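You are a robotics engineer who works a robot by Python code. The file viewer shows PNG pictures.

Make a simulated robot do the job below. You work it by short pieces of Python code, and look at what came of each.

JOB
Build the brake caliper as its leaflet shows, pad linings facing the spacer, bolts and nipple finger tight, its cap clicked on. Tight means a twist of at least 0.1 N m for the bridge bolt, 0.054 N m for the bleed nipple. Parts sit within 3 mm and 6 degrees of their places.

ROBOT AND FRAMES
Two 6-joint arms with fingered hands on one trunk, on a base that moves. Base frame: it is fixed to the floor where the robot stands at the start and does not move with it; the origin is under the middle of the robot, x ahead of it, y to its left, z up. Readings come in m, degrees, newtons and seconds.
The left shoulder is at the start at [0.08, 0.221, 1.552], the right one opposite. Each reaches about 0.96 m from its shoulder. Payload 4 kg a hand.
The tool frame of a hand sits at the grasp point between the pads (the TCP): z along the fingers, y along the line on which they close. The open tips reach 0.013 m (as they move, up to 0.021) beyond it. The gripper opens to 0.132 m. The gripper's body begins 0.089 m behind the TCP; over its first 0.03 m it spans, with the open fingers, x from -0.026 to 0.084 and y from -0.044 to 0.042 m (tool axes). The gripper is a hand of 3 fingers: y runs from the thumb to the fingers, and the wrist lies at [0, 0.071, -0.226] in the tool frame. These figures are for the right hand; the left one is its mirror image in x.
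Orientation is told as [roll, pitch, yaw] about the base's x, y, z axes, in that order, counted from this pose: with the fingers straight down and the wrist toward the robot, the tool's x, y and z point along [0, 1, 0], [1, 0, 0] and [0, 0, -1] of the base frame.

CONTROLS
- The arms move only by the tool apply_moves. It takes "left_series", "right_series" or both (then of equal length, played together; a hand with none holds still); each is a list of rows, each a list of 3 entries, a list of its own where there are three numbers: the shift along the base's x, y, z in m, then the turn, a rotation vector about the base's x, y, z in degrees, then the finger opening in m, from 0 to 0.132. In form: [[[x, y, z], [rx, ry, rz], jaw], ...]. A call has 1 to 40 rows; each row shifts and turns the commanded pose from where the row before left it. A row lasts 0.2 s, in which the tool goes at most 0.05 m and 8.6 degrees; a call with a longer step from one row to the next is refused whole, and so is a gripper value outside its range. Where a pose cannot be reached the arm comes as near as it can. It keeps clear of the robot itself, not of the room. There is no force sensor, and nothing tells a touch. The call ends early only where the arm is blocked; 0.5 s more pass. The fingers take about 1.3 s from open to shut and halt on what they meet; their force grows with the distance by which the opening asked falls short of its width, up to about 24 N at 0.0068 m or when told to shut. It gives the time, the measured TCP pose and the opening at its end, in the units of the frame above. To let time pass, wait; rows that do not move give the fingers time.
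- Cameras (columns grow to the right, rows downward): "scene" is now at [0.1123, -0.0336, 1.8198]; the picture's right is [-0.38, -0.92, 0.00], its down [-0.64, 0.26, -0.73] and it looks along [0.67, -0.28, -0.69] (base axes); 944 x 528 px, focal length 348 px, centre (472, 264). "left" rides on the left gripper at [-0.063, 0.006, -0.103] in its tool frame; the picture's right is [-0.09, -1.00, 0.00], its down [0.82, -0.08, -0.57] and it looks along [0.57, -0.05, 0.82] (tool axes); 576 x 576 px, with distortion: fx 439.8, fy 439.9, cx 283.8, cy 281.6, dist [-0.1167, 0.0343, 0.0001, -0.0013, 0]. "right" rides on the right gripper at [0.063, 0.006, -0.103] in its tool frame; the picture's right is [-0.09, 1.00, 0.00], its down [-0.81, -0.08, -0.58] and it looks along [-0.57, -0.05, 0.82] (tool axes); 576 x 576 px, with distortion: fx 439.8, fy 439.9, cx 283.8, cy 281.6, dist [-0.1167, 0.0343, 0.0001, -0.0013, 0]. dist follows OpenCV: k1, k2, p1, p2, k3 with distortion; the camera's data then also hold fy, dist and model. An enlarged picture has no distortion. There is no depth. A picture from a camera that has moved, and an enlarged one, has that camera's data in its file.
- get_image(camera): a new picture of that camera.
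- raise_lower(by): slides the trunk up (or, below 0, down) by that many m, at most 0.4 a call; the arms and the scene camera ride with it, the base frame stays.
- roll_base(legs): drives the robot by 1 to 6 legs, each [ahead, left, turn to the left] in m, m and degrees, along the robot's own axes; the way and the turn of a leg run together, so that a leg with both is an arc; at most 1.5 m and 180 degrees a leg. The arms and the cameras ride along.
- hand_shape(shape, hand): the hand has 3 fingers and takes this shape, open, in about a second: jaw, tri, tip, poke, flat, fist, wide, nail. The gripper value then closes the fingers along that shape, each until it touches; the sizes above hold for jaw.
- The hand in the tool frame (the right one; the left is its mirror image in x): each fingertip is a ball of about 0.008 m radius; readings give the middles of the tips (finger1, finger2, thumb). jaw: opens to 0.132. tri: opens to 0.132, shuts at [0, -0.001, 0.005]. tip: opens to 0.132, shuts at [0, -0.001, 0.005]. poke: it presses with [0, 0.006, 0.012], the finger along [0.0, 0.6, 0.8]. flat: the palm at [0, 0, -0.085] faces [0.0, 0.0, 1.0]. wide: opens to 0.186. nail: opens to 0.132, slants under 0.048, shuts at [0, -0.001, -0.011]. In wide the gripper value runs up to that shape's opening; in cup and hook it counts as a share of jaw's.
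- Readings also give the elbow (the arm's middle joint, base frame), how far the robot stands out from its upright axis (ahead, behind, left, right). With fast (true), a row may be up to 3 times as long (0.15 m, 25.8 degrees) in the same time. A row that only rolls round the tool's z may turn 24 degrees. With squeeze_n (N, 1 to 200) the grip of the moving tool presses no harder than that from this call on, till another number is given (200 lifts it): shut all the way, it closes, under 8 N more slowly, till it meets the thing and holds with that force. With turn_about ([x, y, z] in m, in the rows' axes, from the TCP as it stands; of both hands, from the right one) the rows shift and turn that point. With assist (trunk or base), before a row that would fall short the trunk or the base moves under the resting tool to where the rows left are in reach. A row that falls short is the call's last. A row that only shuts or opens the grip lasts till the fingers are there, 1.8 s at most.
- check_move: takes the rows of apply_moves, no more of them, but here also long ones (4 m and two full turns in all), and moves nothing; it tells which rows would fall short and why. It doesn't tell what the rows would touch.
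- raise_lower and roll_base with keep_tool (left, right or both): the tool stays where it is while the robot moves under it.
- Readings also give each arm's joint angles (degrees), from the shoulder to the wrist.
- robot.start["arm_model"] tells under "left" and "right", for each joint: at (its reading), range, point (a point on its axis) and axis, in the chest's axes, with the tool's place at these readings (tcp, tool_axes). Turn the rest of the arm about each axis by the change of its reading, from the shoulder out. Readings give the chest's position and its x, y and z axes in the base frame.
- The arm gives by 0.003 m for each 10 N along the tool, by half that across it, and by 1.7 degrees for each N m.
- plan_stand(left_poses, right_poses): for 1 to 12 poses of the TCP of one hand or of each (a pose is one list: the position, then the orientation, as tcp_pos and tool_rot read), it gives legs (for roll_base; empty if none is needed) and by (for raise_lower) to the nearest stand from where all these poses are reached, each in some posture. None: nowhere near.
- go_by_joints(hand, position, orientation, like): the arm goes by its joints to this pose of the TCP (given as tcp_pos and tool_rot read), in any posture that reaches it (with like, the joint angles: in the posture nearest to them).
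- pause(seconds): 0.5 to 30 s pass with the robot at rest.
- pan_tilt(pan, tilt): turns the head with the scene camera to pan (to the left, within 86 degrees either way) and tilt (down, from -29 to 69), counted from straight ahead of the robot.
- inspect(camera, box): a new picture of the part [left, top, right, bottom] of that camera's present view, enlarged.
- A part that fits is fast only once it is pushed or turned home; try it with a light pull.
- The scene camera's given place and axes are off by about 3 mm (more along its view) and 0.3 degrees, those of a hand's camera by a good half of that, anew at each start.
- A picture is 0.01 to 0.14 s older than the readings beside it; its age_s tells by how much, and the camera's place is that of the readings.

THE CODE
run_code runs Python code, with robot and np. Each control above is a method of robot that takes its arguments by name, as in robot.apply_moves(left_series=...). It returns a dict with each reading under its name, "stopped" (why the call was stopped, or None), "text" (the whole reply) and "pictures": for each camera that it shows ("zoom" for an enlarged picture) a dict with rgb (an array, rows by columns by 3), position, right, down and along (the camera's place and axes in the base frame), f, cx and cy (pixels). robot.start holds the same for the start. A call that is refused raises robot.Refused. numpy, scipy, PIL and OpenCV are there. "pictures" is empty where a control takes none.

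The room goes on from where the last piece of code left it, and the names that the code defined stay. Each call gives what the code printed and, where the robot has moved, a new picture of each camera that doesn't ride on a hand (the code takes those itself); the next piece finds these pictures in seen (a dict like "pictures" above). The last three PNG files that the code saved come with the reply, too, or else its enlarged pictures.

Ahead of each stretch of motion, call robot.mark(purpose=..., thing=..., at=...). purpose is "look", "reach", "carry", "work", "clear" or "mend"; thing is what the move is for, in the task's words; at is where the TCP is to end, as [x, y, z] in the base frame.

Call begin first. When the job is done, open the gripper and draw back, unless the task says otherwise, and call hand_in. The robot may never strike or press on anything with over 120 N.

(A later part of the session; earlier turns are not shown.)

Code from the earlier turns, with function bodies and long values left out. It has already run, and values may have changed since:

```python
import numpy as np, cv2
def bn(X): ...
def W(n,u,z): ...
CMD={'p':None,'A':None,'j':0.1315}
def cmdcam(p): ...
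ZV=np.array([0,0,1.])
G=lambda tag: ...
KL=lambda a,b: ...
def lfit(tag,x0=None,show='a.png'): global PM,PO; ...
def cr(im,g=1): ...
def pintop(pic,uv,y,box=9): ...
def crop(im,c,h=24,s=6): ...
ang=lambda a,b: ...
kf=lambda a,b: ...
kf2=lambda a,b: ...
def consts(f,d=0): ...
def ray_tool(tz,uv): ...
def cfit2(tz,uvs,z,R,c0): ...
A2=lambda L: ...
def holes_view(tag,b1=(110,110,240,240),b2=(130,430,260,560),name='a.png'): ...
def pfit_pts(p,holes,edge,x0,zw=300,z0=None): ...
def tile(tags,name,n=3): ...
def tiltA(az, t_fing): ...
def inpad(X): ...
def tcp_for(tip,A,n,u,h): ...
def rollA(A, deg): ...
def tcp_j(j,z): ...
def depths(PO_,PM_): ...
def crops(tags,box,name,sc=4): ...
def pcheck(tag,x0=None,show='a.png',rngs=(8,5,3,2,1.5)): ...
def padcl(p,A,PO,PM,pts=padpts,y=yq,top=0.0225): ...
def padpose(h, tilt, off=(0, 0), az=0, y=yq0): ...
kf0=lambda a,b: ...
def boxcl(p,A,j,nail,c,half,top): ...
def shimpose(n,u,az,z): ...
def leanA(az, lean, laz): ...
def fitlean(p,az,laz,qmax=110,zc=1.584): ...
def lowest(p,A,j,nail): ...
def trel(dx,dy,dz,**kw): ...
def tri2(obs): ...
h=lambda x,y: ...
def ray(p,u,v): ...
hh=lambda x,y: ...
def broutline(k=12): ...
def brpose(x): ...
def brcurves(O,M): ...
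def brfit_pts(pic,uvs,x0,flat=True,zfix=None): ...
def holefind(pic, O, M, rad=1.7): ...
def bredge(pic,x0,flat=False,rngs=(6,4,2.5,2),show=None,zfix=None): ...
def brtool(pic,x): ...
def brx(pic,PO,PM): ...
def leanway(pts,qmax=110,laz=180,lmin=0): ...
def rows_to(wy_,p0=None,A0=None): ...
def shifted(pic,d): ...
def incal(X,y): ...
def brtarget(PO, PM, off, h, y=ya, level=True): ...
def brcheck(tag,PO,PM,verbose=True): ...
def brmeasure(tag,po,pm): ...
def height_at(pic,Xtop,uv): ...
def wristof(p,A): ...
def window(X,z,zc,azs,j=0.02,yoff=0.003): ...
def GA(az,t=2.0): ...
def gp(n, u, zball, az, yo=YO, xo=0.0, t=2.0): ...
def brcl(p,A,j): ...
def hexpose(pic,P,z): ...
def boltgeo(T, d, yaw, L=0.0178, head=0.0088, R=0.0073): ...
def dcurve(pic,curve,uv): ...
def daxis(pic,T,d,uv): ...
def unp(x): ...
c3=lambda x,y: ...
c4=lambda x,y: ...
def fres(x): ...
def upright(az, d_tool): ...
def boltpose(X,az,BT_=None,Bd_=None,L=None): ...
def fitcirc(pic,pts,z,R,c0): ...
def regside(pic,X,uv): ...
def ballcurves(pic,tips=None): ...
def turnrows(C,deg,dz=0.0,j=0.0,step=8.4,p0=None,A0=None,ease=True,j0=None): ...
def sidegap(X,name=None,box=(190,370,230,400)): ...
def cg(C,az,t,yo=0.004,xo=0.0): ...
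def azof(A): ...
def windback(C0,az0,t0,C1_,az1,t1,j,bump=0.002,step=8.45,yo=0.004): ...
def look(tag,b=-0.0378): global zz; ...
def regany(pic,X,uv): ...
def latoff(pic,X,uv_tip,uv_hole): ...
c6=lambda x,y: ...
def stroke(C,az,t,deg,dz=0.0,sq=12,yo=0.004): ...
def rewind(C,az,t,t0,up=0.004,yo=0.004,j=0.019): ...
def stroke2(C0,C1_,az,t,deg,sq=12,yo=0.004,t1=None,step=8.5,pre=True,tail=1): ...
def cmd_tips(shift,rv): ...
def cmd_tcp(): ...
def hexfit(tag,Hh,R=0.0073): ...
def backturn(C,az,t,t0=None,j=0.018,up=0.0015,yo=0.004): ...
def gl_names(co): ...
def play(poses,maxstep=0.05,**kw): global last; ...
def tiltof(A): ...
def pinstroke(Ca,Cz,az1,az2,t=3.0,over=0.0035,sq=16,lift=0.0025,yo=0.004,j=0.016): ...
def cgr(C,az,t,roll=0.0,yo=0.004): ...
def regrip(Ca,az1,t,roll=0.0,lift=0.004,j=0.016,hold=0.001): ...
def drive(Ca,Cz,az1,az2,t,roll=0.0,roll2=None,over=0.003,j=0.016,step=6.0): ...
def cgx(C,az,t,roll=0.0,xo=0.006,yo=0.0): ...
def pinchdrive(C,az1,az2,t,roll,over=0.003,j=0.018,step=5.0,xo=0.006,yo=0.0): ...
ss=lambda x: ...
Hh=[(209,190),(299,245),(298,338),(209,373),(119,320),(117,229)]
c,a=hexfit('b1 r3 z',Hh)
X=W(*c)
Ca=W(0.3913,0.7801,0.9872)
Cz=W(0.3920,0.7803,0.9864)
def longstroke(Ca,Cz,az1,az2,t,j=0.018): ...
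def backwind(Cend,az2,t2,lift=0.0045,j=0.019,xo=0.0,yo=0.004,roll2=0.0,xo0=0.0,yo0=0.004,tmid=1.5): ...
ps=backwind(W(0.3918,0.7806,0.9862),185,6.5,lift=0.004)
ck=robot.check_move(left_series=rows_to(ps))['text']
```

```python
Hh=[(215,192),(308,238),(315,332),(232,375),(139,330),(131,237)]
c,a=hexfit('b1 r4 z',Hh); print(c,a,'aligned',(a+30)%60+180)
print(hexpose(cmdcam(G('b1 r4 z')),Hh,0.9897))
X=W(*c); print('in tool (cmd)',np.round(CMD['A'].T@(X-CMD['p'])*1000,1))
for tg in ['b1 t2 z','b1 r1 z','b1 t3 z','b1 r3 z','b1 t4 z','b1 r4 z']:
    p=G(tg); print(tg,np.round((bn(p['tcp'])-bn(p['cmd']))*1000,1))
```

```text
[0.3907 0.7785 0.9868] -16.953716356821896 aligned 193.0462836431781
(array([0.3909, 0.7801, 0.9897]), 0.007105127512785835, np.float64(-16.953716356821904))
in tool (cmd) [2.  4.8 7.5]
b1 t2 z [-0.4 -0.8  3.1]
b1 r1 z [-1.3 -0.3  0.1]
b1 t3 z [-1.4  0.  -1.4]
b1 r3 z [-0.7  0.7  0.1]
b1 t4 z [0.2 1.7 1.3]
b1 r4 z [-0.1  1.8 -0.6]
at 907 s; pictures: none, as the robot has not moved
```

```python
Ca=W(0.3911,0.7793,0.9863); Cz=W(0.3918,0.7800,0.9856)
ps=longstroke(Ca,Cz,191,-112,7)
ck=robot.check_move(left_series=rows_to(ps))['text']; print(len(ps),ck[:100], max(wristof(p,A)[0] for p,A,_ in ps))
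if ck.startswith('every'):
    play(ps,squeeze_n=9); look('b1 t5')
```

```text
40 every row is in reach
left fingertips at the last pose, as now bent (base frame): [[1.178, -0.042, 0 0.42999036717103795
t 916.7 stopped None | tcp [0.3911 0.7871 0.9912] rot [-0.5, -7.5, -153.4] open 0.0012 tips [[-0.0117, 0.0007, 0.0023], [0.0115, 0.0139, 0.0071], [0.0, -0.0084, 0.0036]] q [83.1, 25.0, 0.0, 65.5, -24.0, -68.0, -131.6] chest z 1.5824 {}
   err mm [-2.4  2.9  2.1]
at 917 s; pictures: scene, a.png, b.png
```

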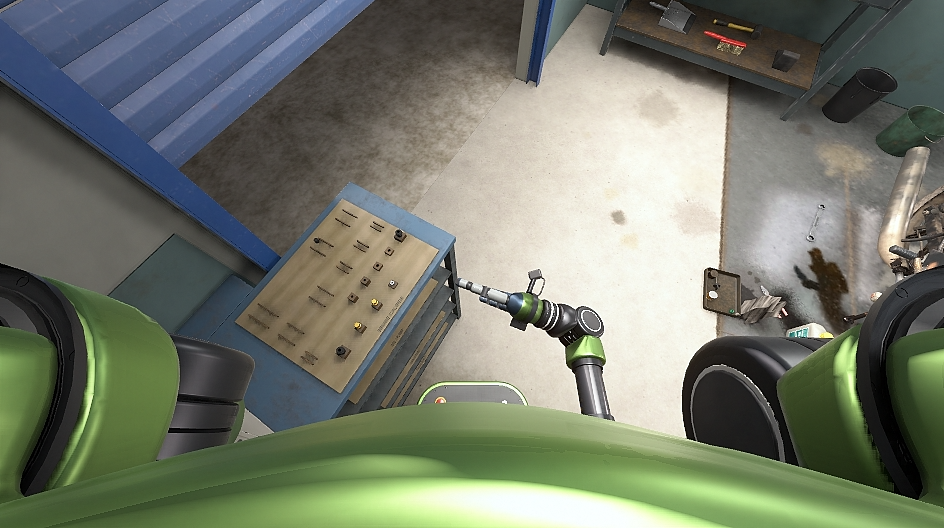

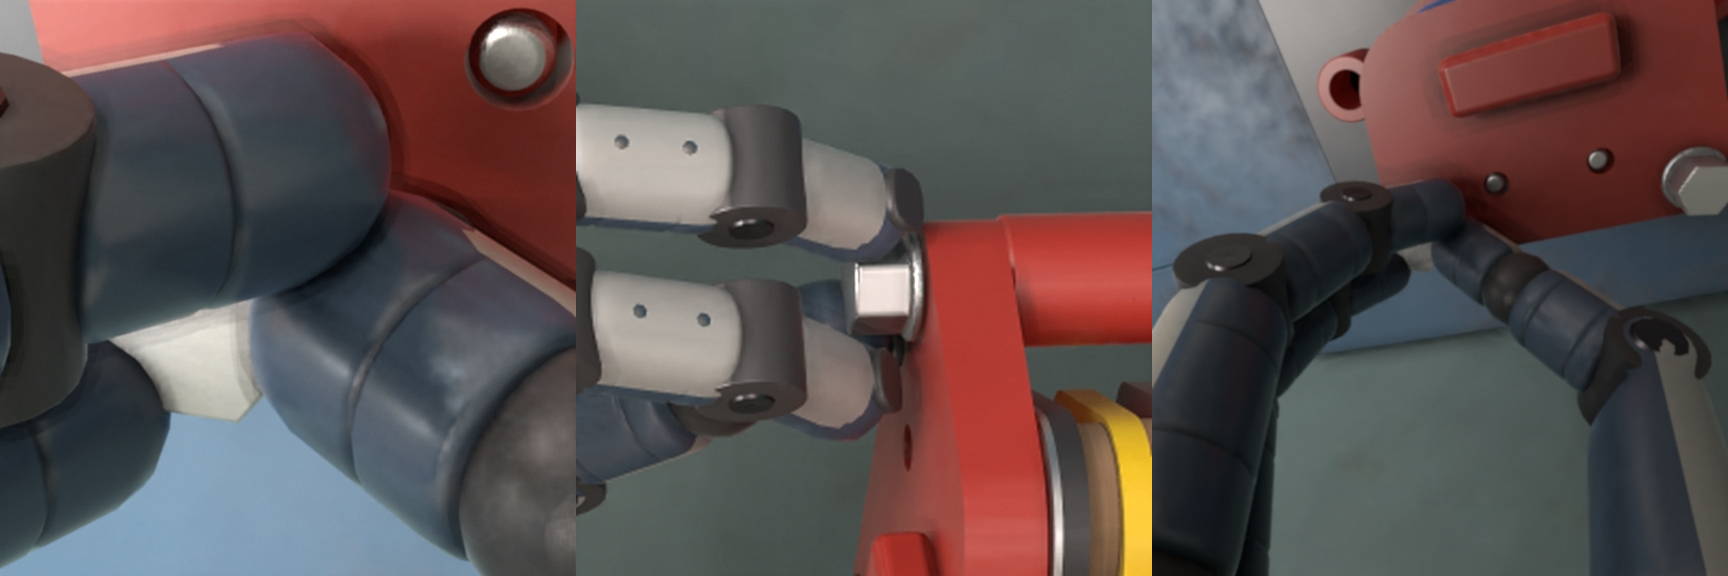

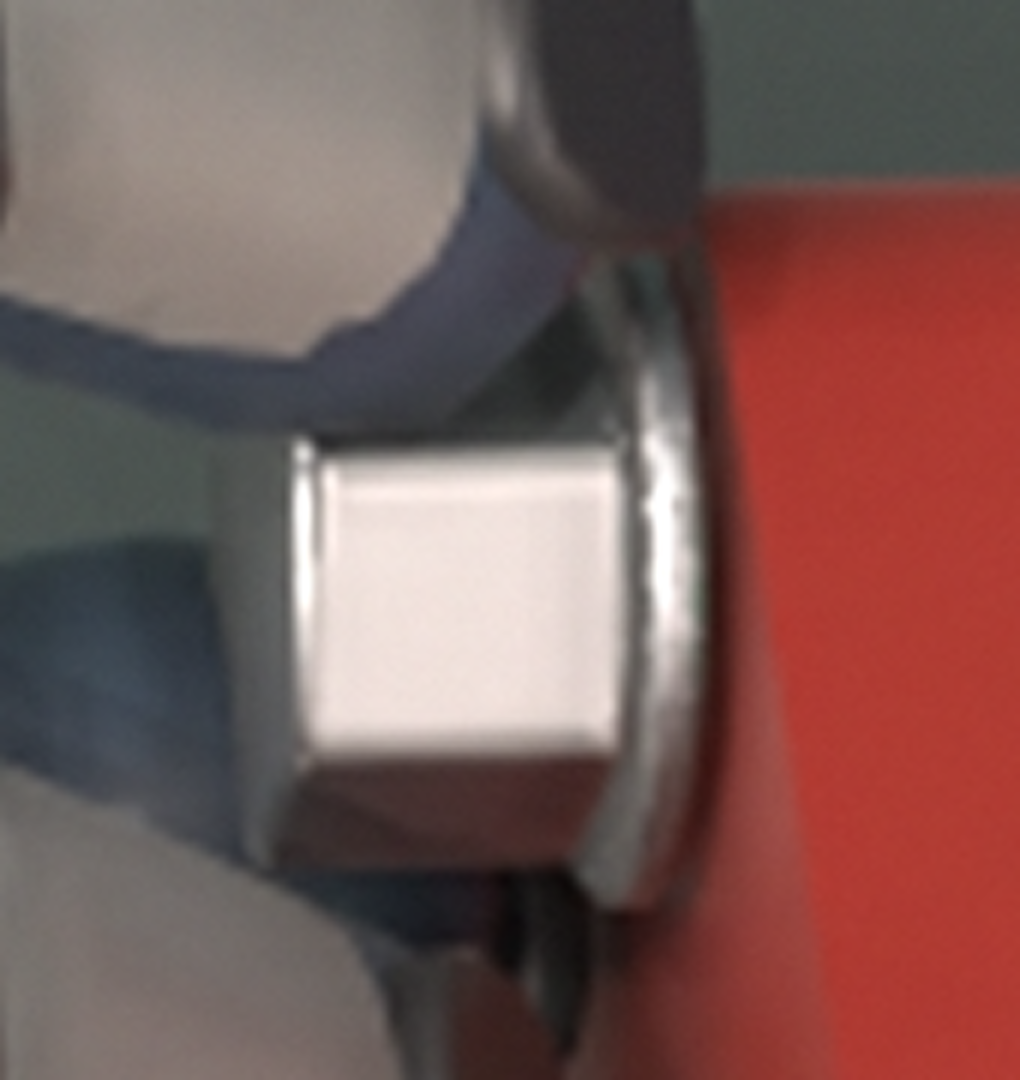

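```python
ps=backwind(W(0.3912,0.7796,0.9856),180,6.5,lift=0.004)
ck=robot.check_move(left_series=rows_to(ps))['text']; print(len(ps),ck[:100], max(wristof(p,A)[0] for p,A,_ in ps))
if ck.startswith('every'):
    play(ps); look('b1 r5')
```

```text
39 every row is in reach
left fingertips at the last pose, as now bent (base frame): [[1.206, -0.04, 0. 0.4251185953069083
t 924.9 stopped None | tcp [0.3935 0.7797 0.9943] rot [0.1, -7.1, 138.8] open 0.0183 tips [[-0.0113, 0.0165, 0.0048], [0.0123, 0.0162, 0.0057], [-0.0004, -0.0186, 0.0041]] q [87.3, 23.4, 0.0, 68.6, 16.5, -63.3, 148.3] chest z 1.5821 {}
   err mm [-2.1  0.1  1.2]
at 925 s; pictures: scene, a.png, b.png
```

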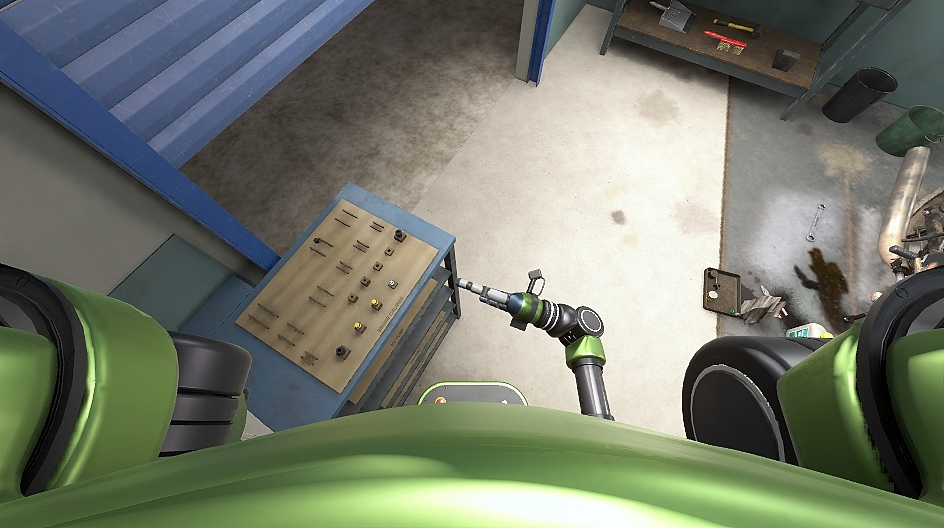

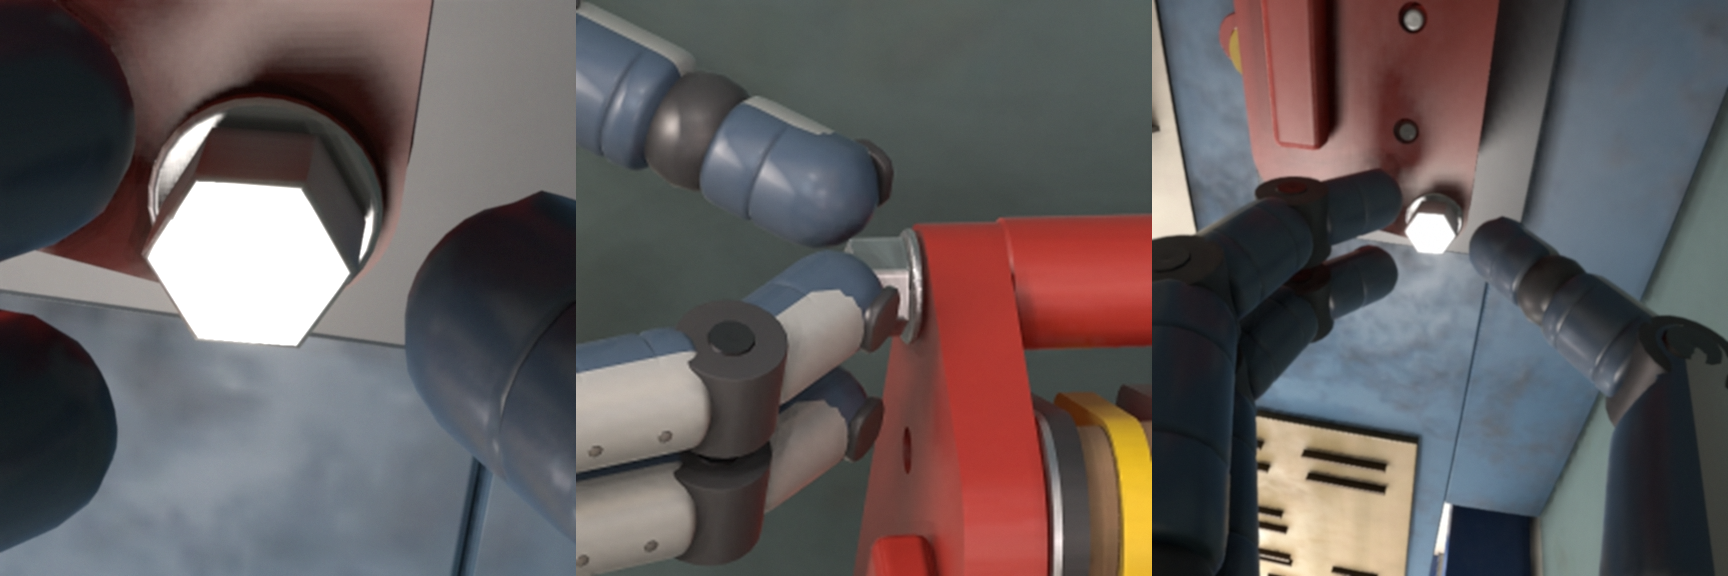

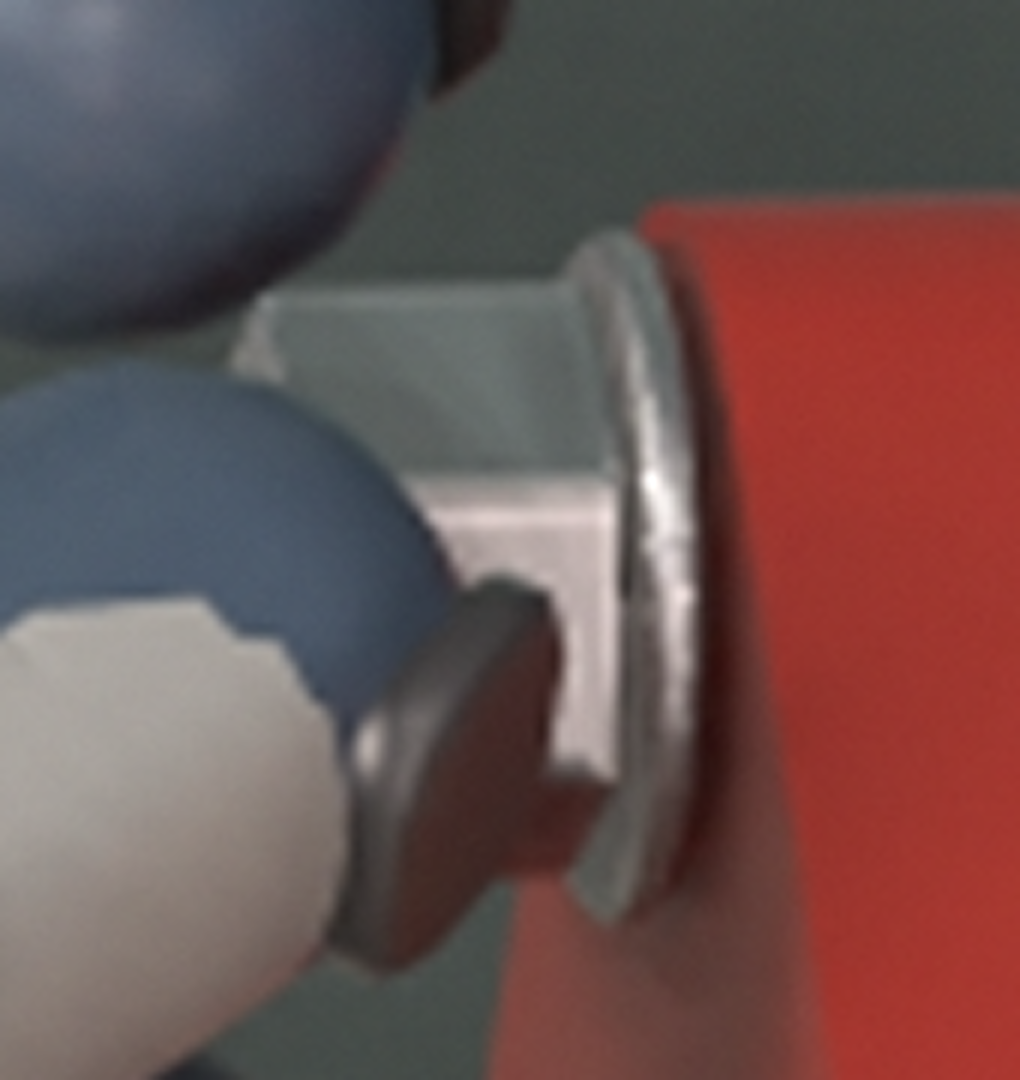

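```python
Hh=[(197,180),(302,186),(350,273),(298,347),(197,341),(147,258)]
c,a=hexfit('b1 r5 z',Hh); print(c,a,'aligned',(a+30)%60+180)
print(hexpose(cmdcam(G('b1 r5 z')),Hh,0.9888))
X=W(*c); print('in tool (cmd)',np.round(CMD['A'].T@(X-CMD['p'])*1000,1))
```

```text
[0.3912 0.7788 0.9855] 3.8731201436547713 aligned 213.87312014365477
(array([0.3915, 0.7806, 0.9888]), 0.00707841903161139, np.float64(3.873120143654982))
in tool (cmd) [0.8 3.5 8.1]
at 925 s; pictures: none, as the robot has not moved
```

```python
CR=W(0.3908,0.7800,0.9843)
ps=[cgx(CR+0.003*ZV,185,6.5,-1.5,0.004,0.001)+(0.018,)]+pinchdrive(CR,186,96,6.5,-2,over=0.002,step=7.5)
ck=robot.check_move(left_series=rows_to(ps))['text']; print(len(ps),ck[:100], max(wristof(p,A)[0] for p,A,_ in ps))
if ck.startswith('every'):
    play(ps,squeeze_n=16); look('b1 t6')
```

```text
19 every row is in reach
left fingertips at the last pose, as now bent (base frame): [[1.22, -0.043, 0. 0.3841291701486096
t 929.2 stopped None | tcp [0.3939 0.78   0.9883] rot [-2.0, -7.0, 55.1] open 0.0076 tips [[-0.0114, -0.0038, 0.0], [0.0119, 0.0079, 0.0039], [-0.0007, -0.0114, 0.0022]] q [89.6, 33.1, 0.0, 51.7, 30.8, -96.9, 65.7] chest z 1.5827 {}
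   err mm [-2.8 -0.1  1.8]
at 929 s; pictures: scene, a.png, b.png
```

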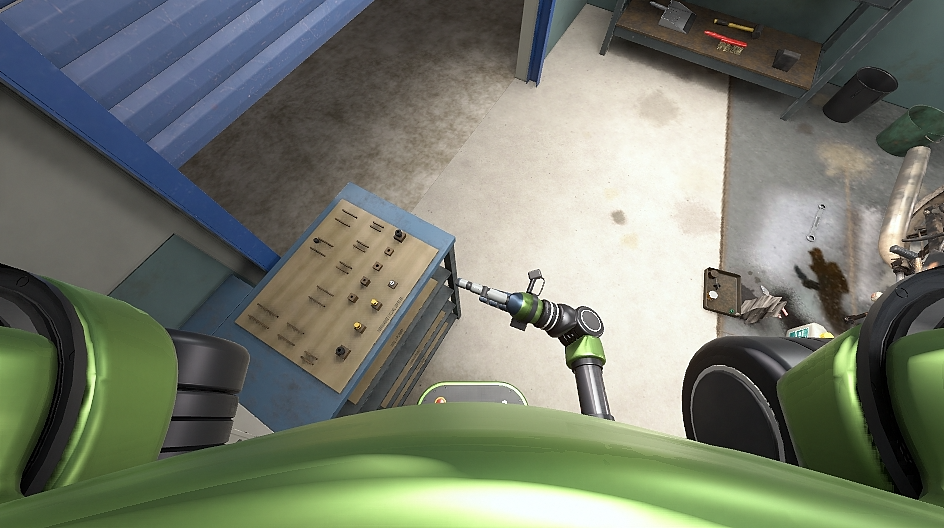

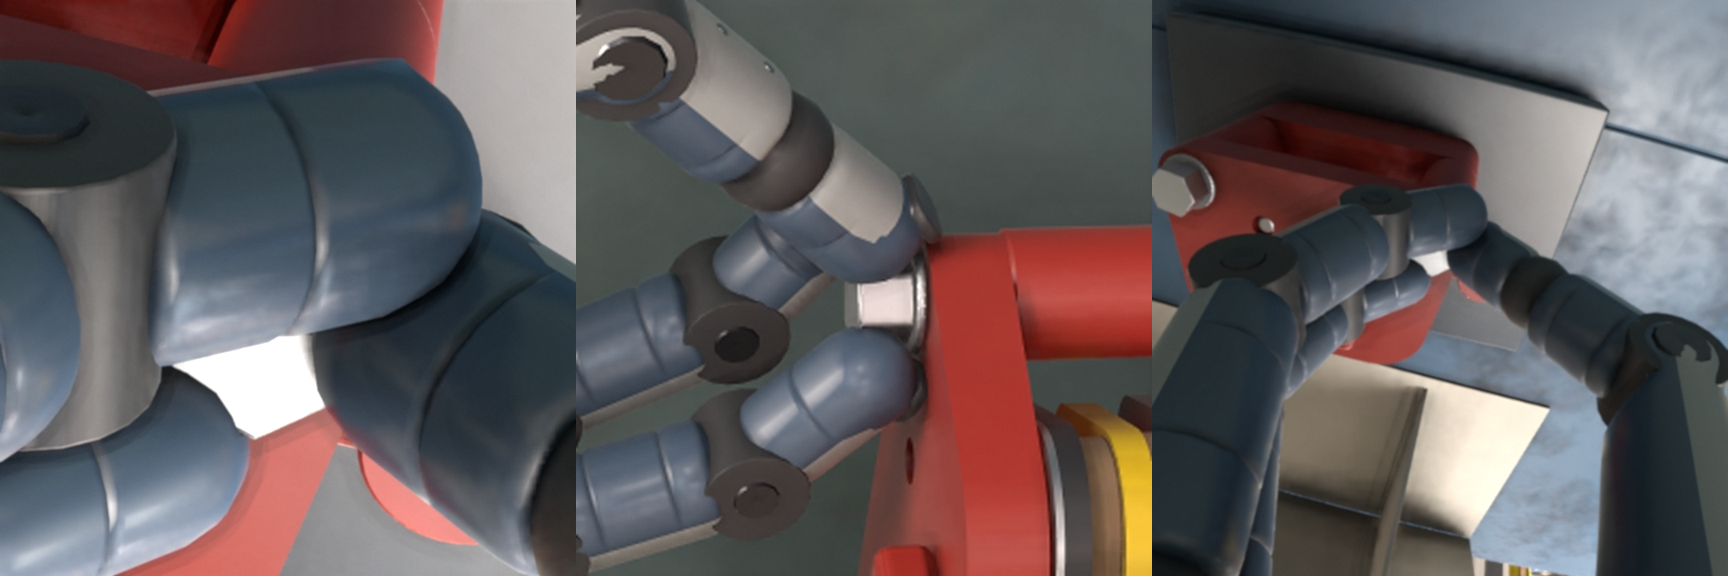

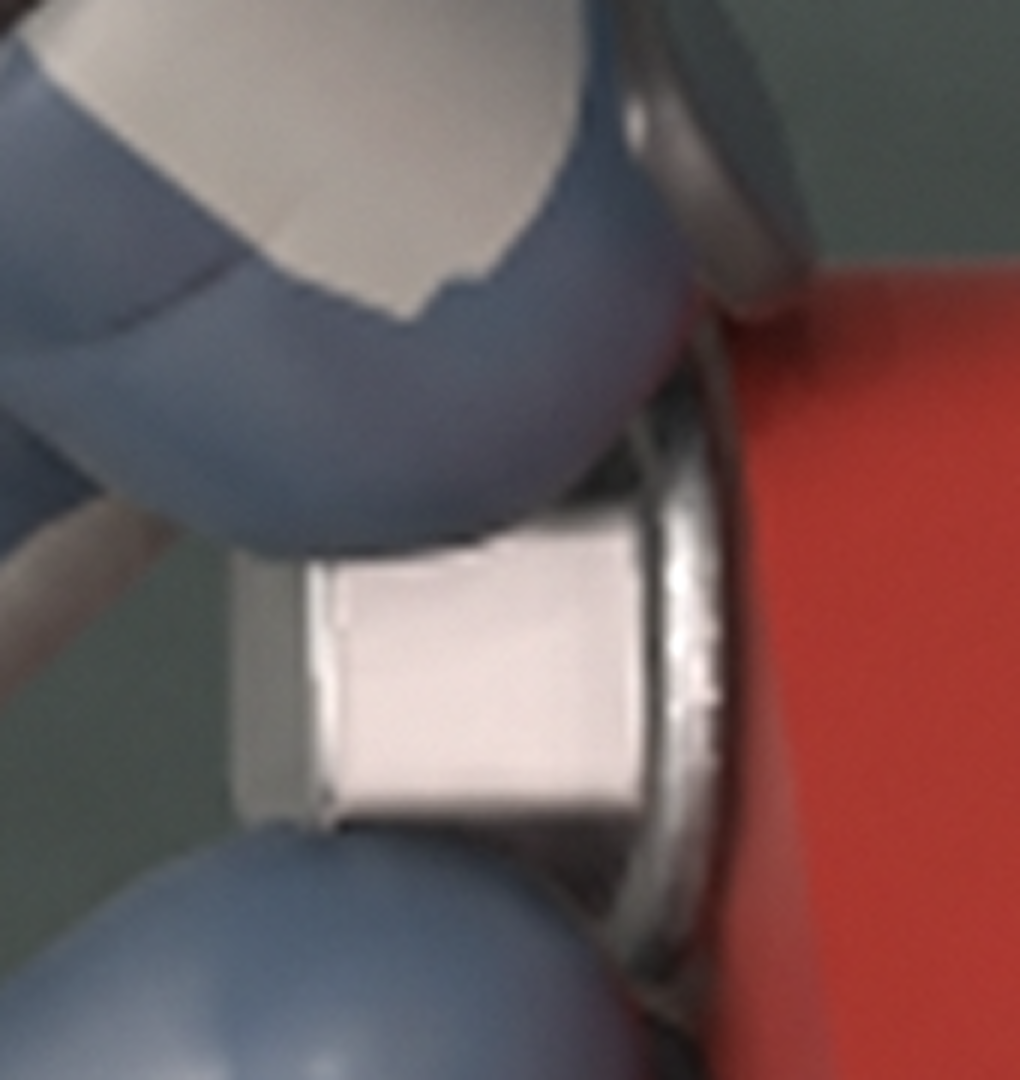

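```python
ps=backwind(W(0.3915,0.7800,0.9843),131,6.5,lift=0.0045,j=0.018,xo=0.006,yo=0.0,roll2=-2,xo0=0.006,yo0=0.0,tmid=0)
p0,A0=CMD['p'].copy(),CMD['A'].copy()
ps=[(p0+0.003*ZV,A0,0.012),(p0+0.0065*ZV,A0,0.018)]+ps[1:]
ck=robot.check_move(left_series=rows_to(ps))['text']; print(len(ps),ck[:100], max(wristof(p,A)[0] for p,A,_ in ps))
if ck.startswith('every'):
    play(ps); look('b1 r6')
```

```text
9 every row is in reach
left fingertips at the last pose, as now bent (base frame): [[1.214, -0.051, 0 0.3841291701486096
t 931.3 stopped None | tcp [0.3962 0.7834 0.9931] rot [-2.0, -7.2, 89.7] open 0.0196 tips [[-0.0116, 0.0173, 0.0056], [0.0122, 0.017, 0.0053], [-0.0001, -0.0179, 0.004]] q [89.7, 27.7, 0.0, 61.8, 32.2, -82.2, 97.3] chest z 1.5829 {}
   err mm [-0.1 -0.1  0.1]
at 931 s; pictures: scene, a.png, b.png
```

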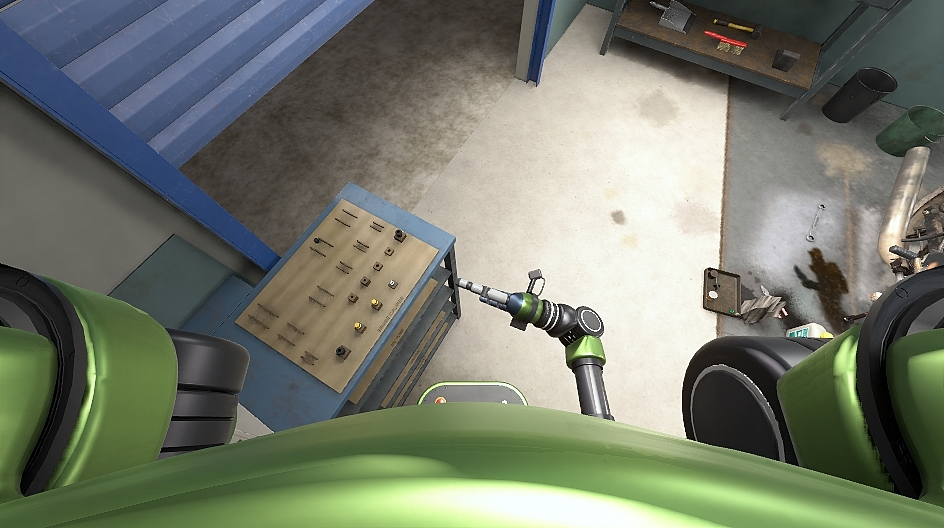

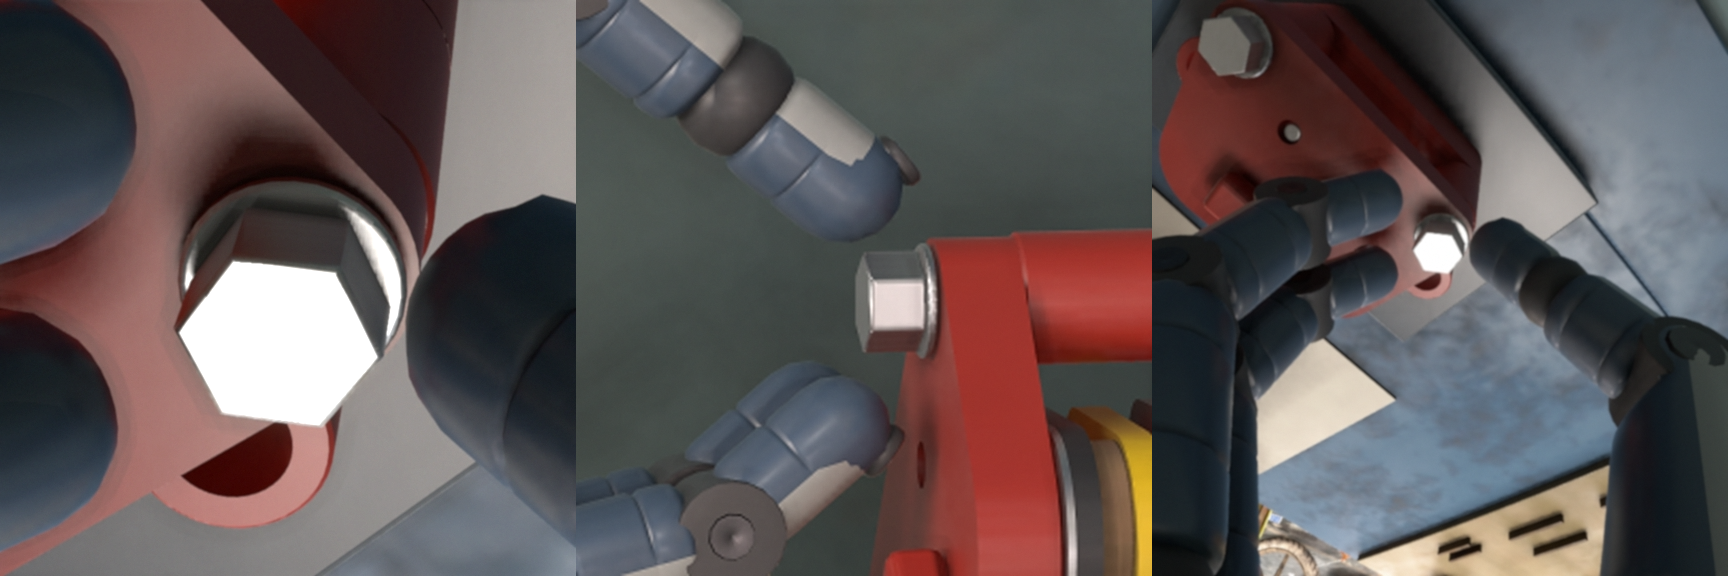

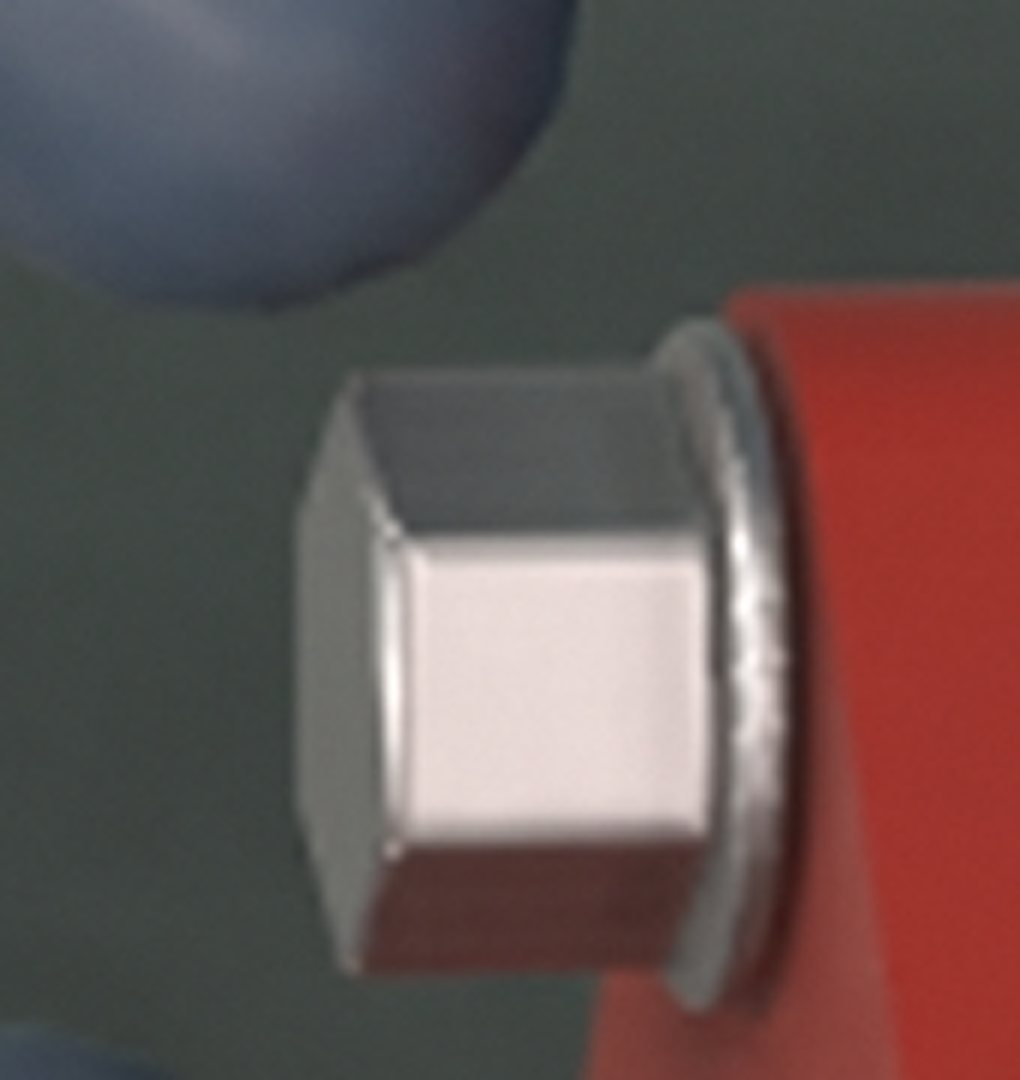

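```python
Hh=[(233,260),(336,272),(379,357),(322,427),(220,415),(178,332)]
c,a=hexfit('b1 r6 z',Hh,R=0.0071); print(c,a,'aligned',(a+30)%60+120)
print(hexpose(cmdcam(G('b1 r6 z')),Hh,0.9886))
X=W(*c); print('in tool (cmd)',np.round(CMD['A'].T@(X-CMD['p'])*1000,1))
# earlier side views of the left bolt for comparison of flange height
```

```text
[0.3921 0.782  0.9893] 11.35729326696548 aligned 161.35729326696548
(array([0.3918, 0.7818, 0.9886]), 0.007142976197461588, np.float64(11.35729326696543))
in tool (cmd) [4.2 1.2 3.7]
at 931 s; pictures: none, as the robot has not moved
```

```python
CR=W(0.3920,0.7818,0.9845)
ps=pinchdrive(CR,133,83,6.5,-2,over=0.0025,step=6,xo=0.0068)
ck=robot.check_move(left_series=rows_to(ps))['text']; print(len(ps),ck[:100], max(wristof(p,A)[0] for p,A,_ in ps))
if ck.startswith('every'):
    play(ps,squeeze_n=24); look('b1 t7')
```

```text
15 every row is in reach
left fingertips at the last pose, as now bent (base frame): [[1.223, -0.048, 0 0.39620083032328796
t 935.3 stopped None | tcp [0.3992 0.7803 0.9885] rot [-2.1, -7.1, 41.6] open 0.006 tips [[-0.0116, -0.0064, 0.0003], [0.0117, 0.0094, 0.0046], [-0.0003, -0.0128, 0.0014]] q [89.1, 35.9, 0.0, 47.0, 27.3, -101.4, 53.2] chest z 1.5838 {}
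   err mm [ 0.6 -0.2  2.3]
at 935 s; pictures: scene, a.png, b.png
```

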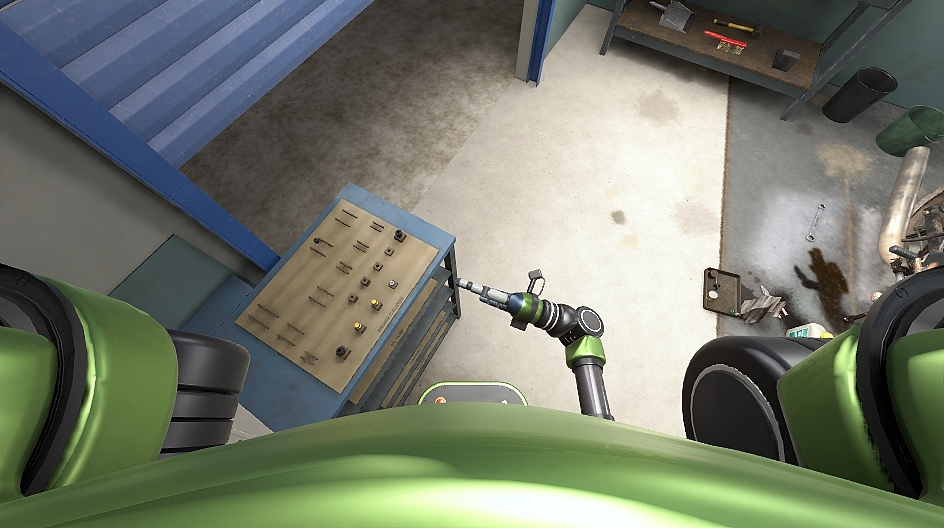

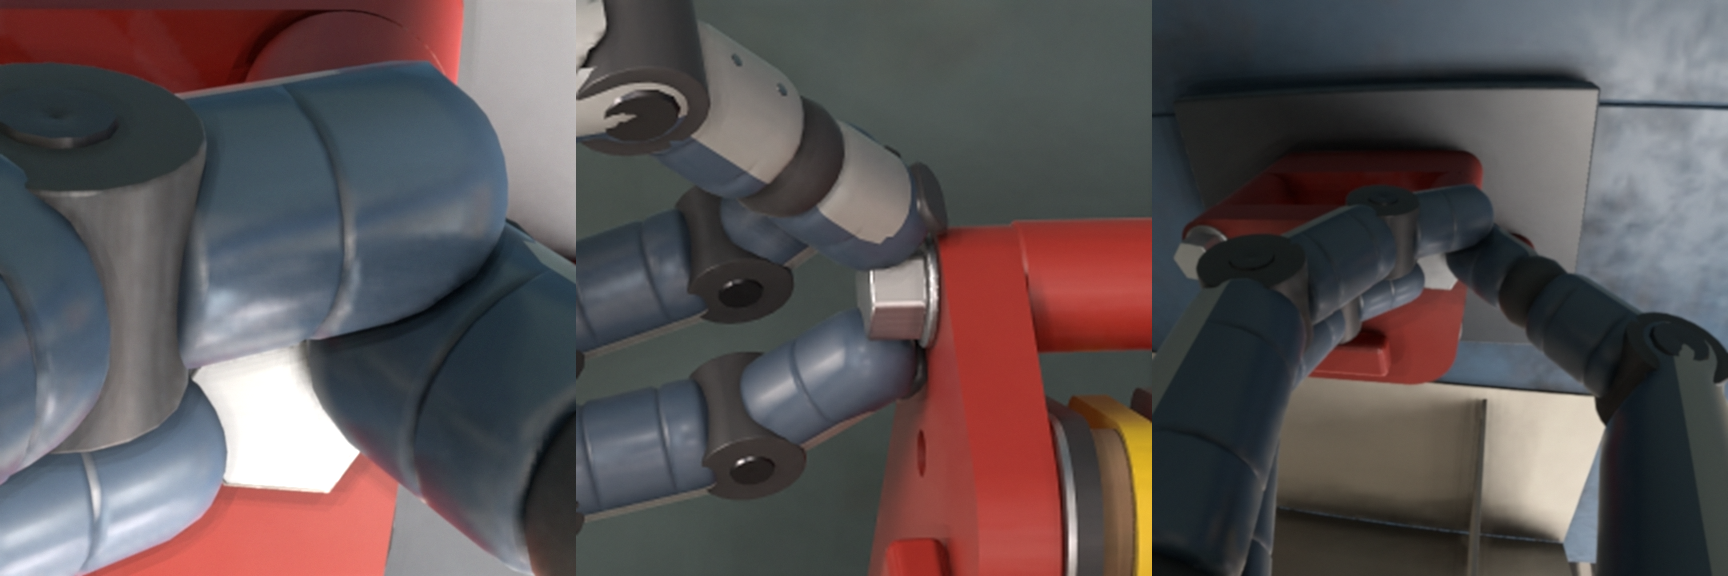

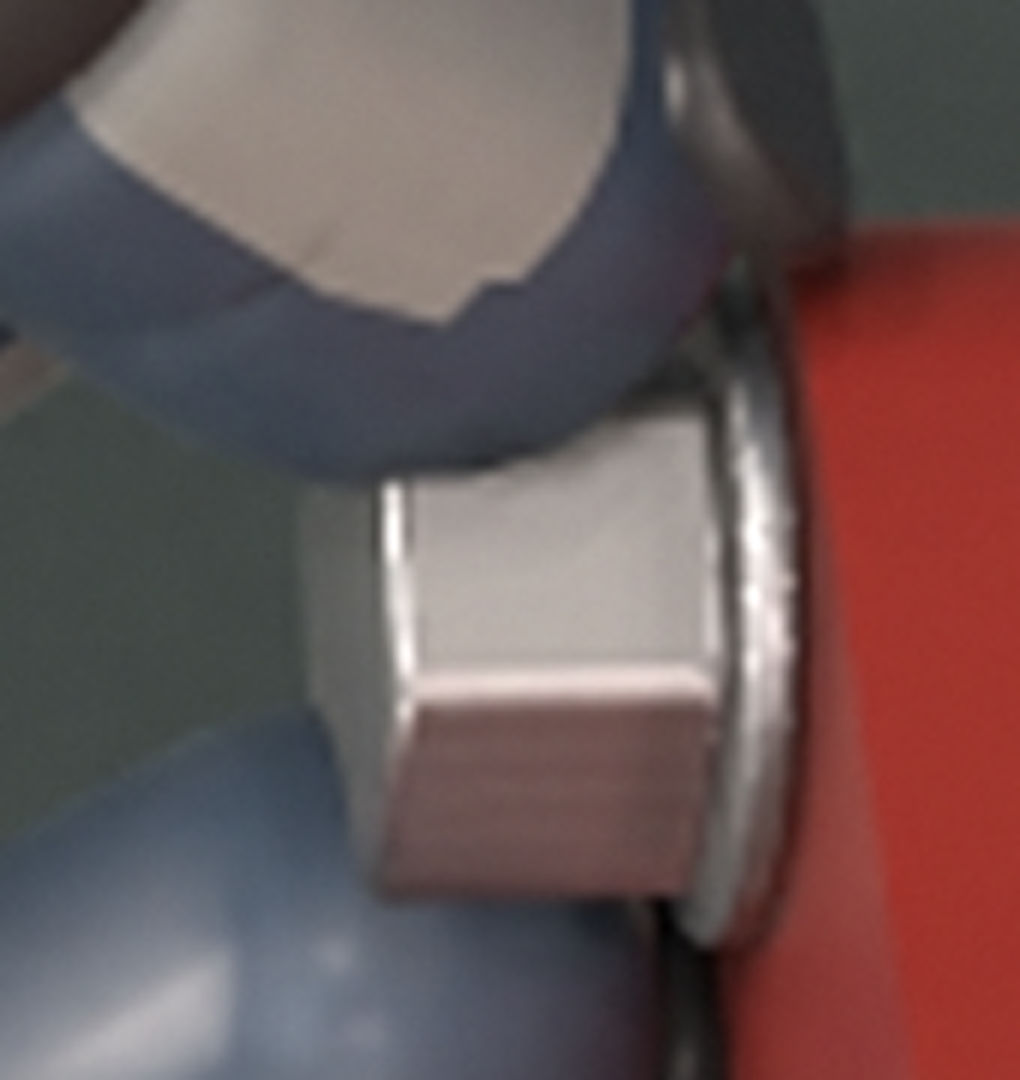

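```python
def pinchon(C,az1,az2,t,roll,over=0.0025,step=6.0,xo=0.0068,yo=0.0,t2=None):
    t2=t if t2 is None else t2
    m=int(np.ceil((az1-az2)/step))+1; w=np.ones(m); w[0]=w[-1]=0.5; ps=[]
    for u_ in np.cumsum(w)/w.sum(): ps.append(cgx(C-over*ZV,az1+(az2-az1)*u_,t+(t2-t)*u_,roll,xo,yo)+(0.0,))
    return ps+[ps[-1]]
ps=pinchon(CR,83,38,6.5,-2)
ck=robot.check_move(left_series=rows_to(ps))['text']; print(len(ps),ck[:200], max(wristof(p,A)[0] for p,A,_ in ps))
if ck.startswith('every'):
    play(ps,squeeze_n=24); look('b1 t8')
```

```text
10 every row is in reach
left fingertips at the last pose, as now bent (base frame): [[1.19, -0.064, 0.987], [1.207, -0.041, 0.983], [1.185, -0.052, 0.984]] 0.42630531929780735
t 937.8 stopped None | tcp [0.3977 0.7751 0.9877] rot [-2.6, -7.1, -2.9] open 0.0057 tips [[-0.0116, -0.0064, 0.0003], [0.0124, 0.0104, 0.0049], [-0.0003, -0.0128, 0.0014]] q [86.7, 41.4, 0.0, 37.1, 8.5, -110.5, 10.6] chest z 1.5838 {}
   err mm [ 2.  -1.1  1.5]
at 938 s; pictures: scene, a.png, b.png
```

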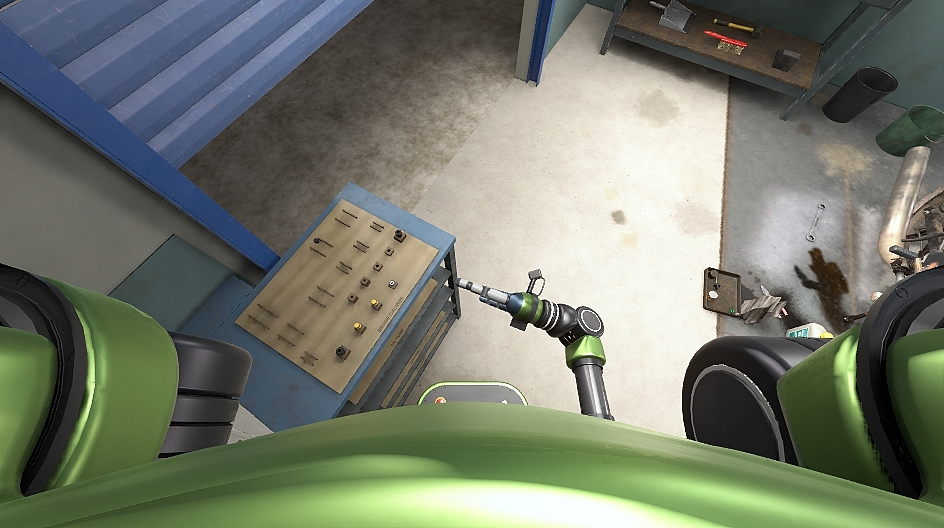

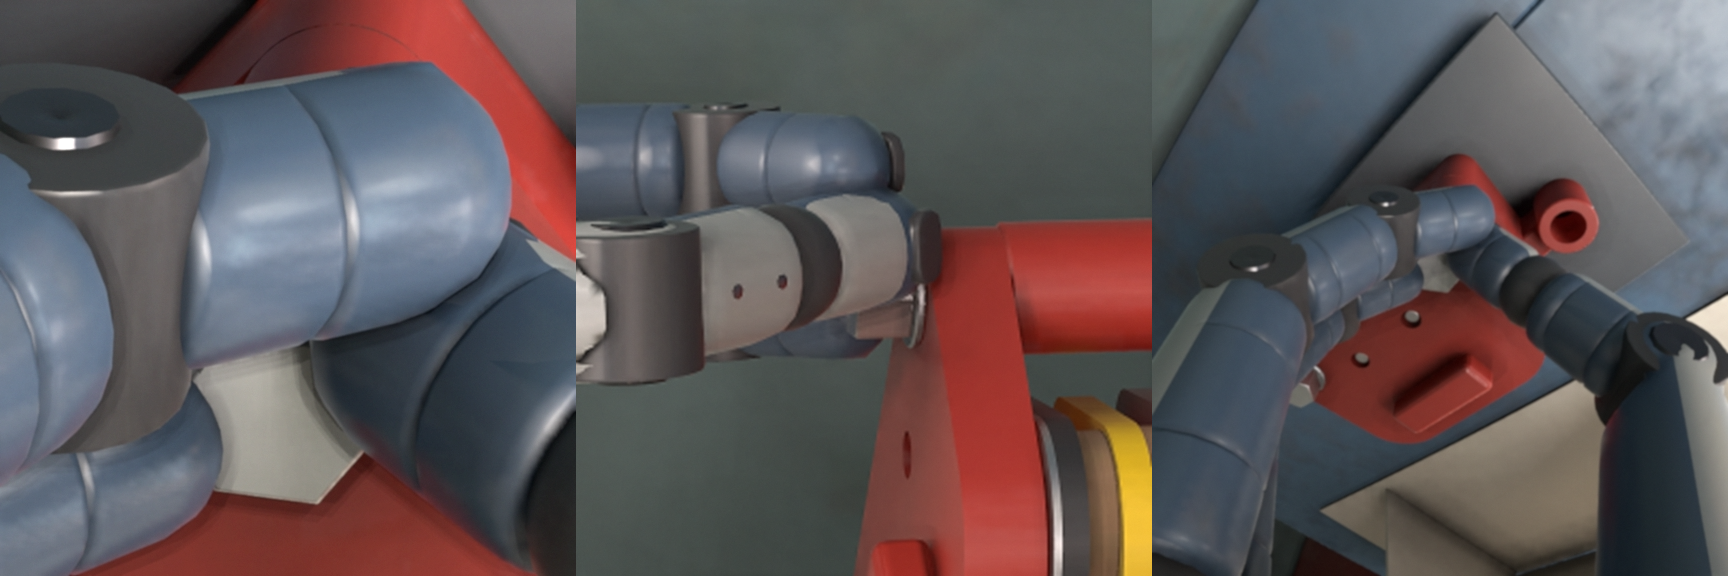

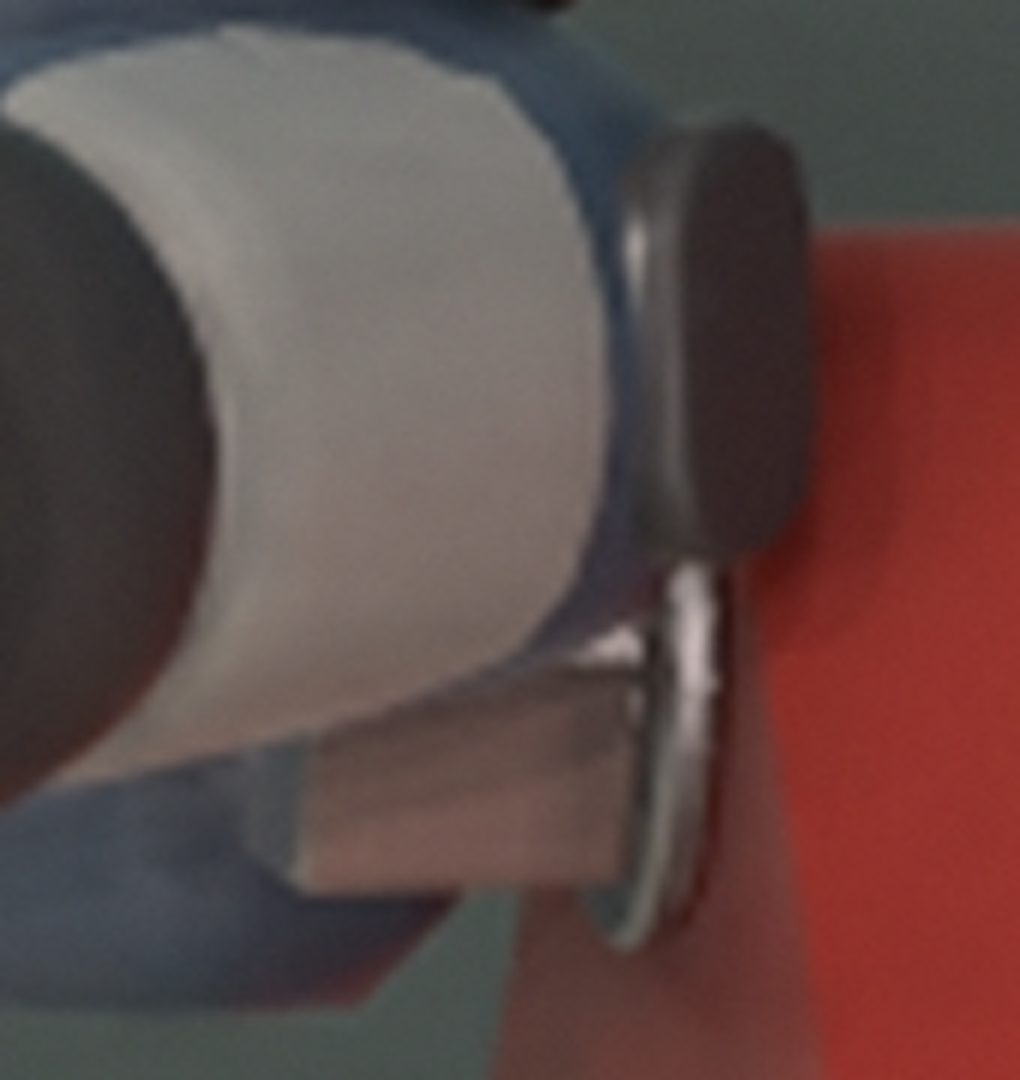

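```python
def pinchback(Cend,az2,t=6.5,roll=-2,xo=0.0068,lift=0.0045):
    p0,A0=CMD['p'].copy(),CMD['A'].copy()
    ps=backwind(Cend,az2,t,lift=lift,j=0.018,xo=xo,yo=0.0,roll2=roll,xo0=xo,yo0=0.0,tmid=0)
    return [(p0+0.003*ZV,A0,0.012),(p0+0.0065*ZV,A0,0.018)]+ps[1:]
ps=pinchback(W(0.3918,0.7812,0.9845),158)
ck=robot.check_move(left_series=rows_to(ps))['text']; print(len(ps),ck[:100], max(wristof(p,A)[0] for p,A,_ in ps))
if ck.startswith('every'):
    play(ps); look('b1 r8')
```

```text
19 every row is in reach
left fingertips at the last pose, as now bent (base frame): [[1.217, -0.043, 0 0.42630531929780735
t 941.8 stopped None | tcp [0.3934 0.7867 0.9942] rot [-2.0, -7.1, 116.4] open 0.0193 tips [[-0.0126, 0.0163, 0.0045], [0.0113, 0.0167, 0.0052], [-0.0006, -0.0178, 0.0041]] q [89.0, 24.9, 0.0, 66.3, 25.9, -70.2, 122.9] chest z 1.5838 {}
   err mm [-1.4 -0.5  1. ]
at 942 s; pictures: scene, a.png, b.png
```

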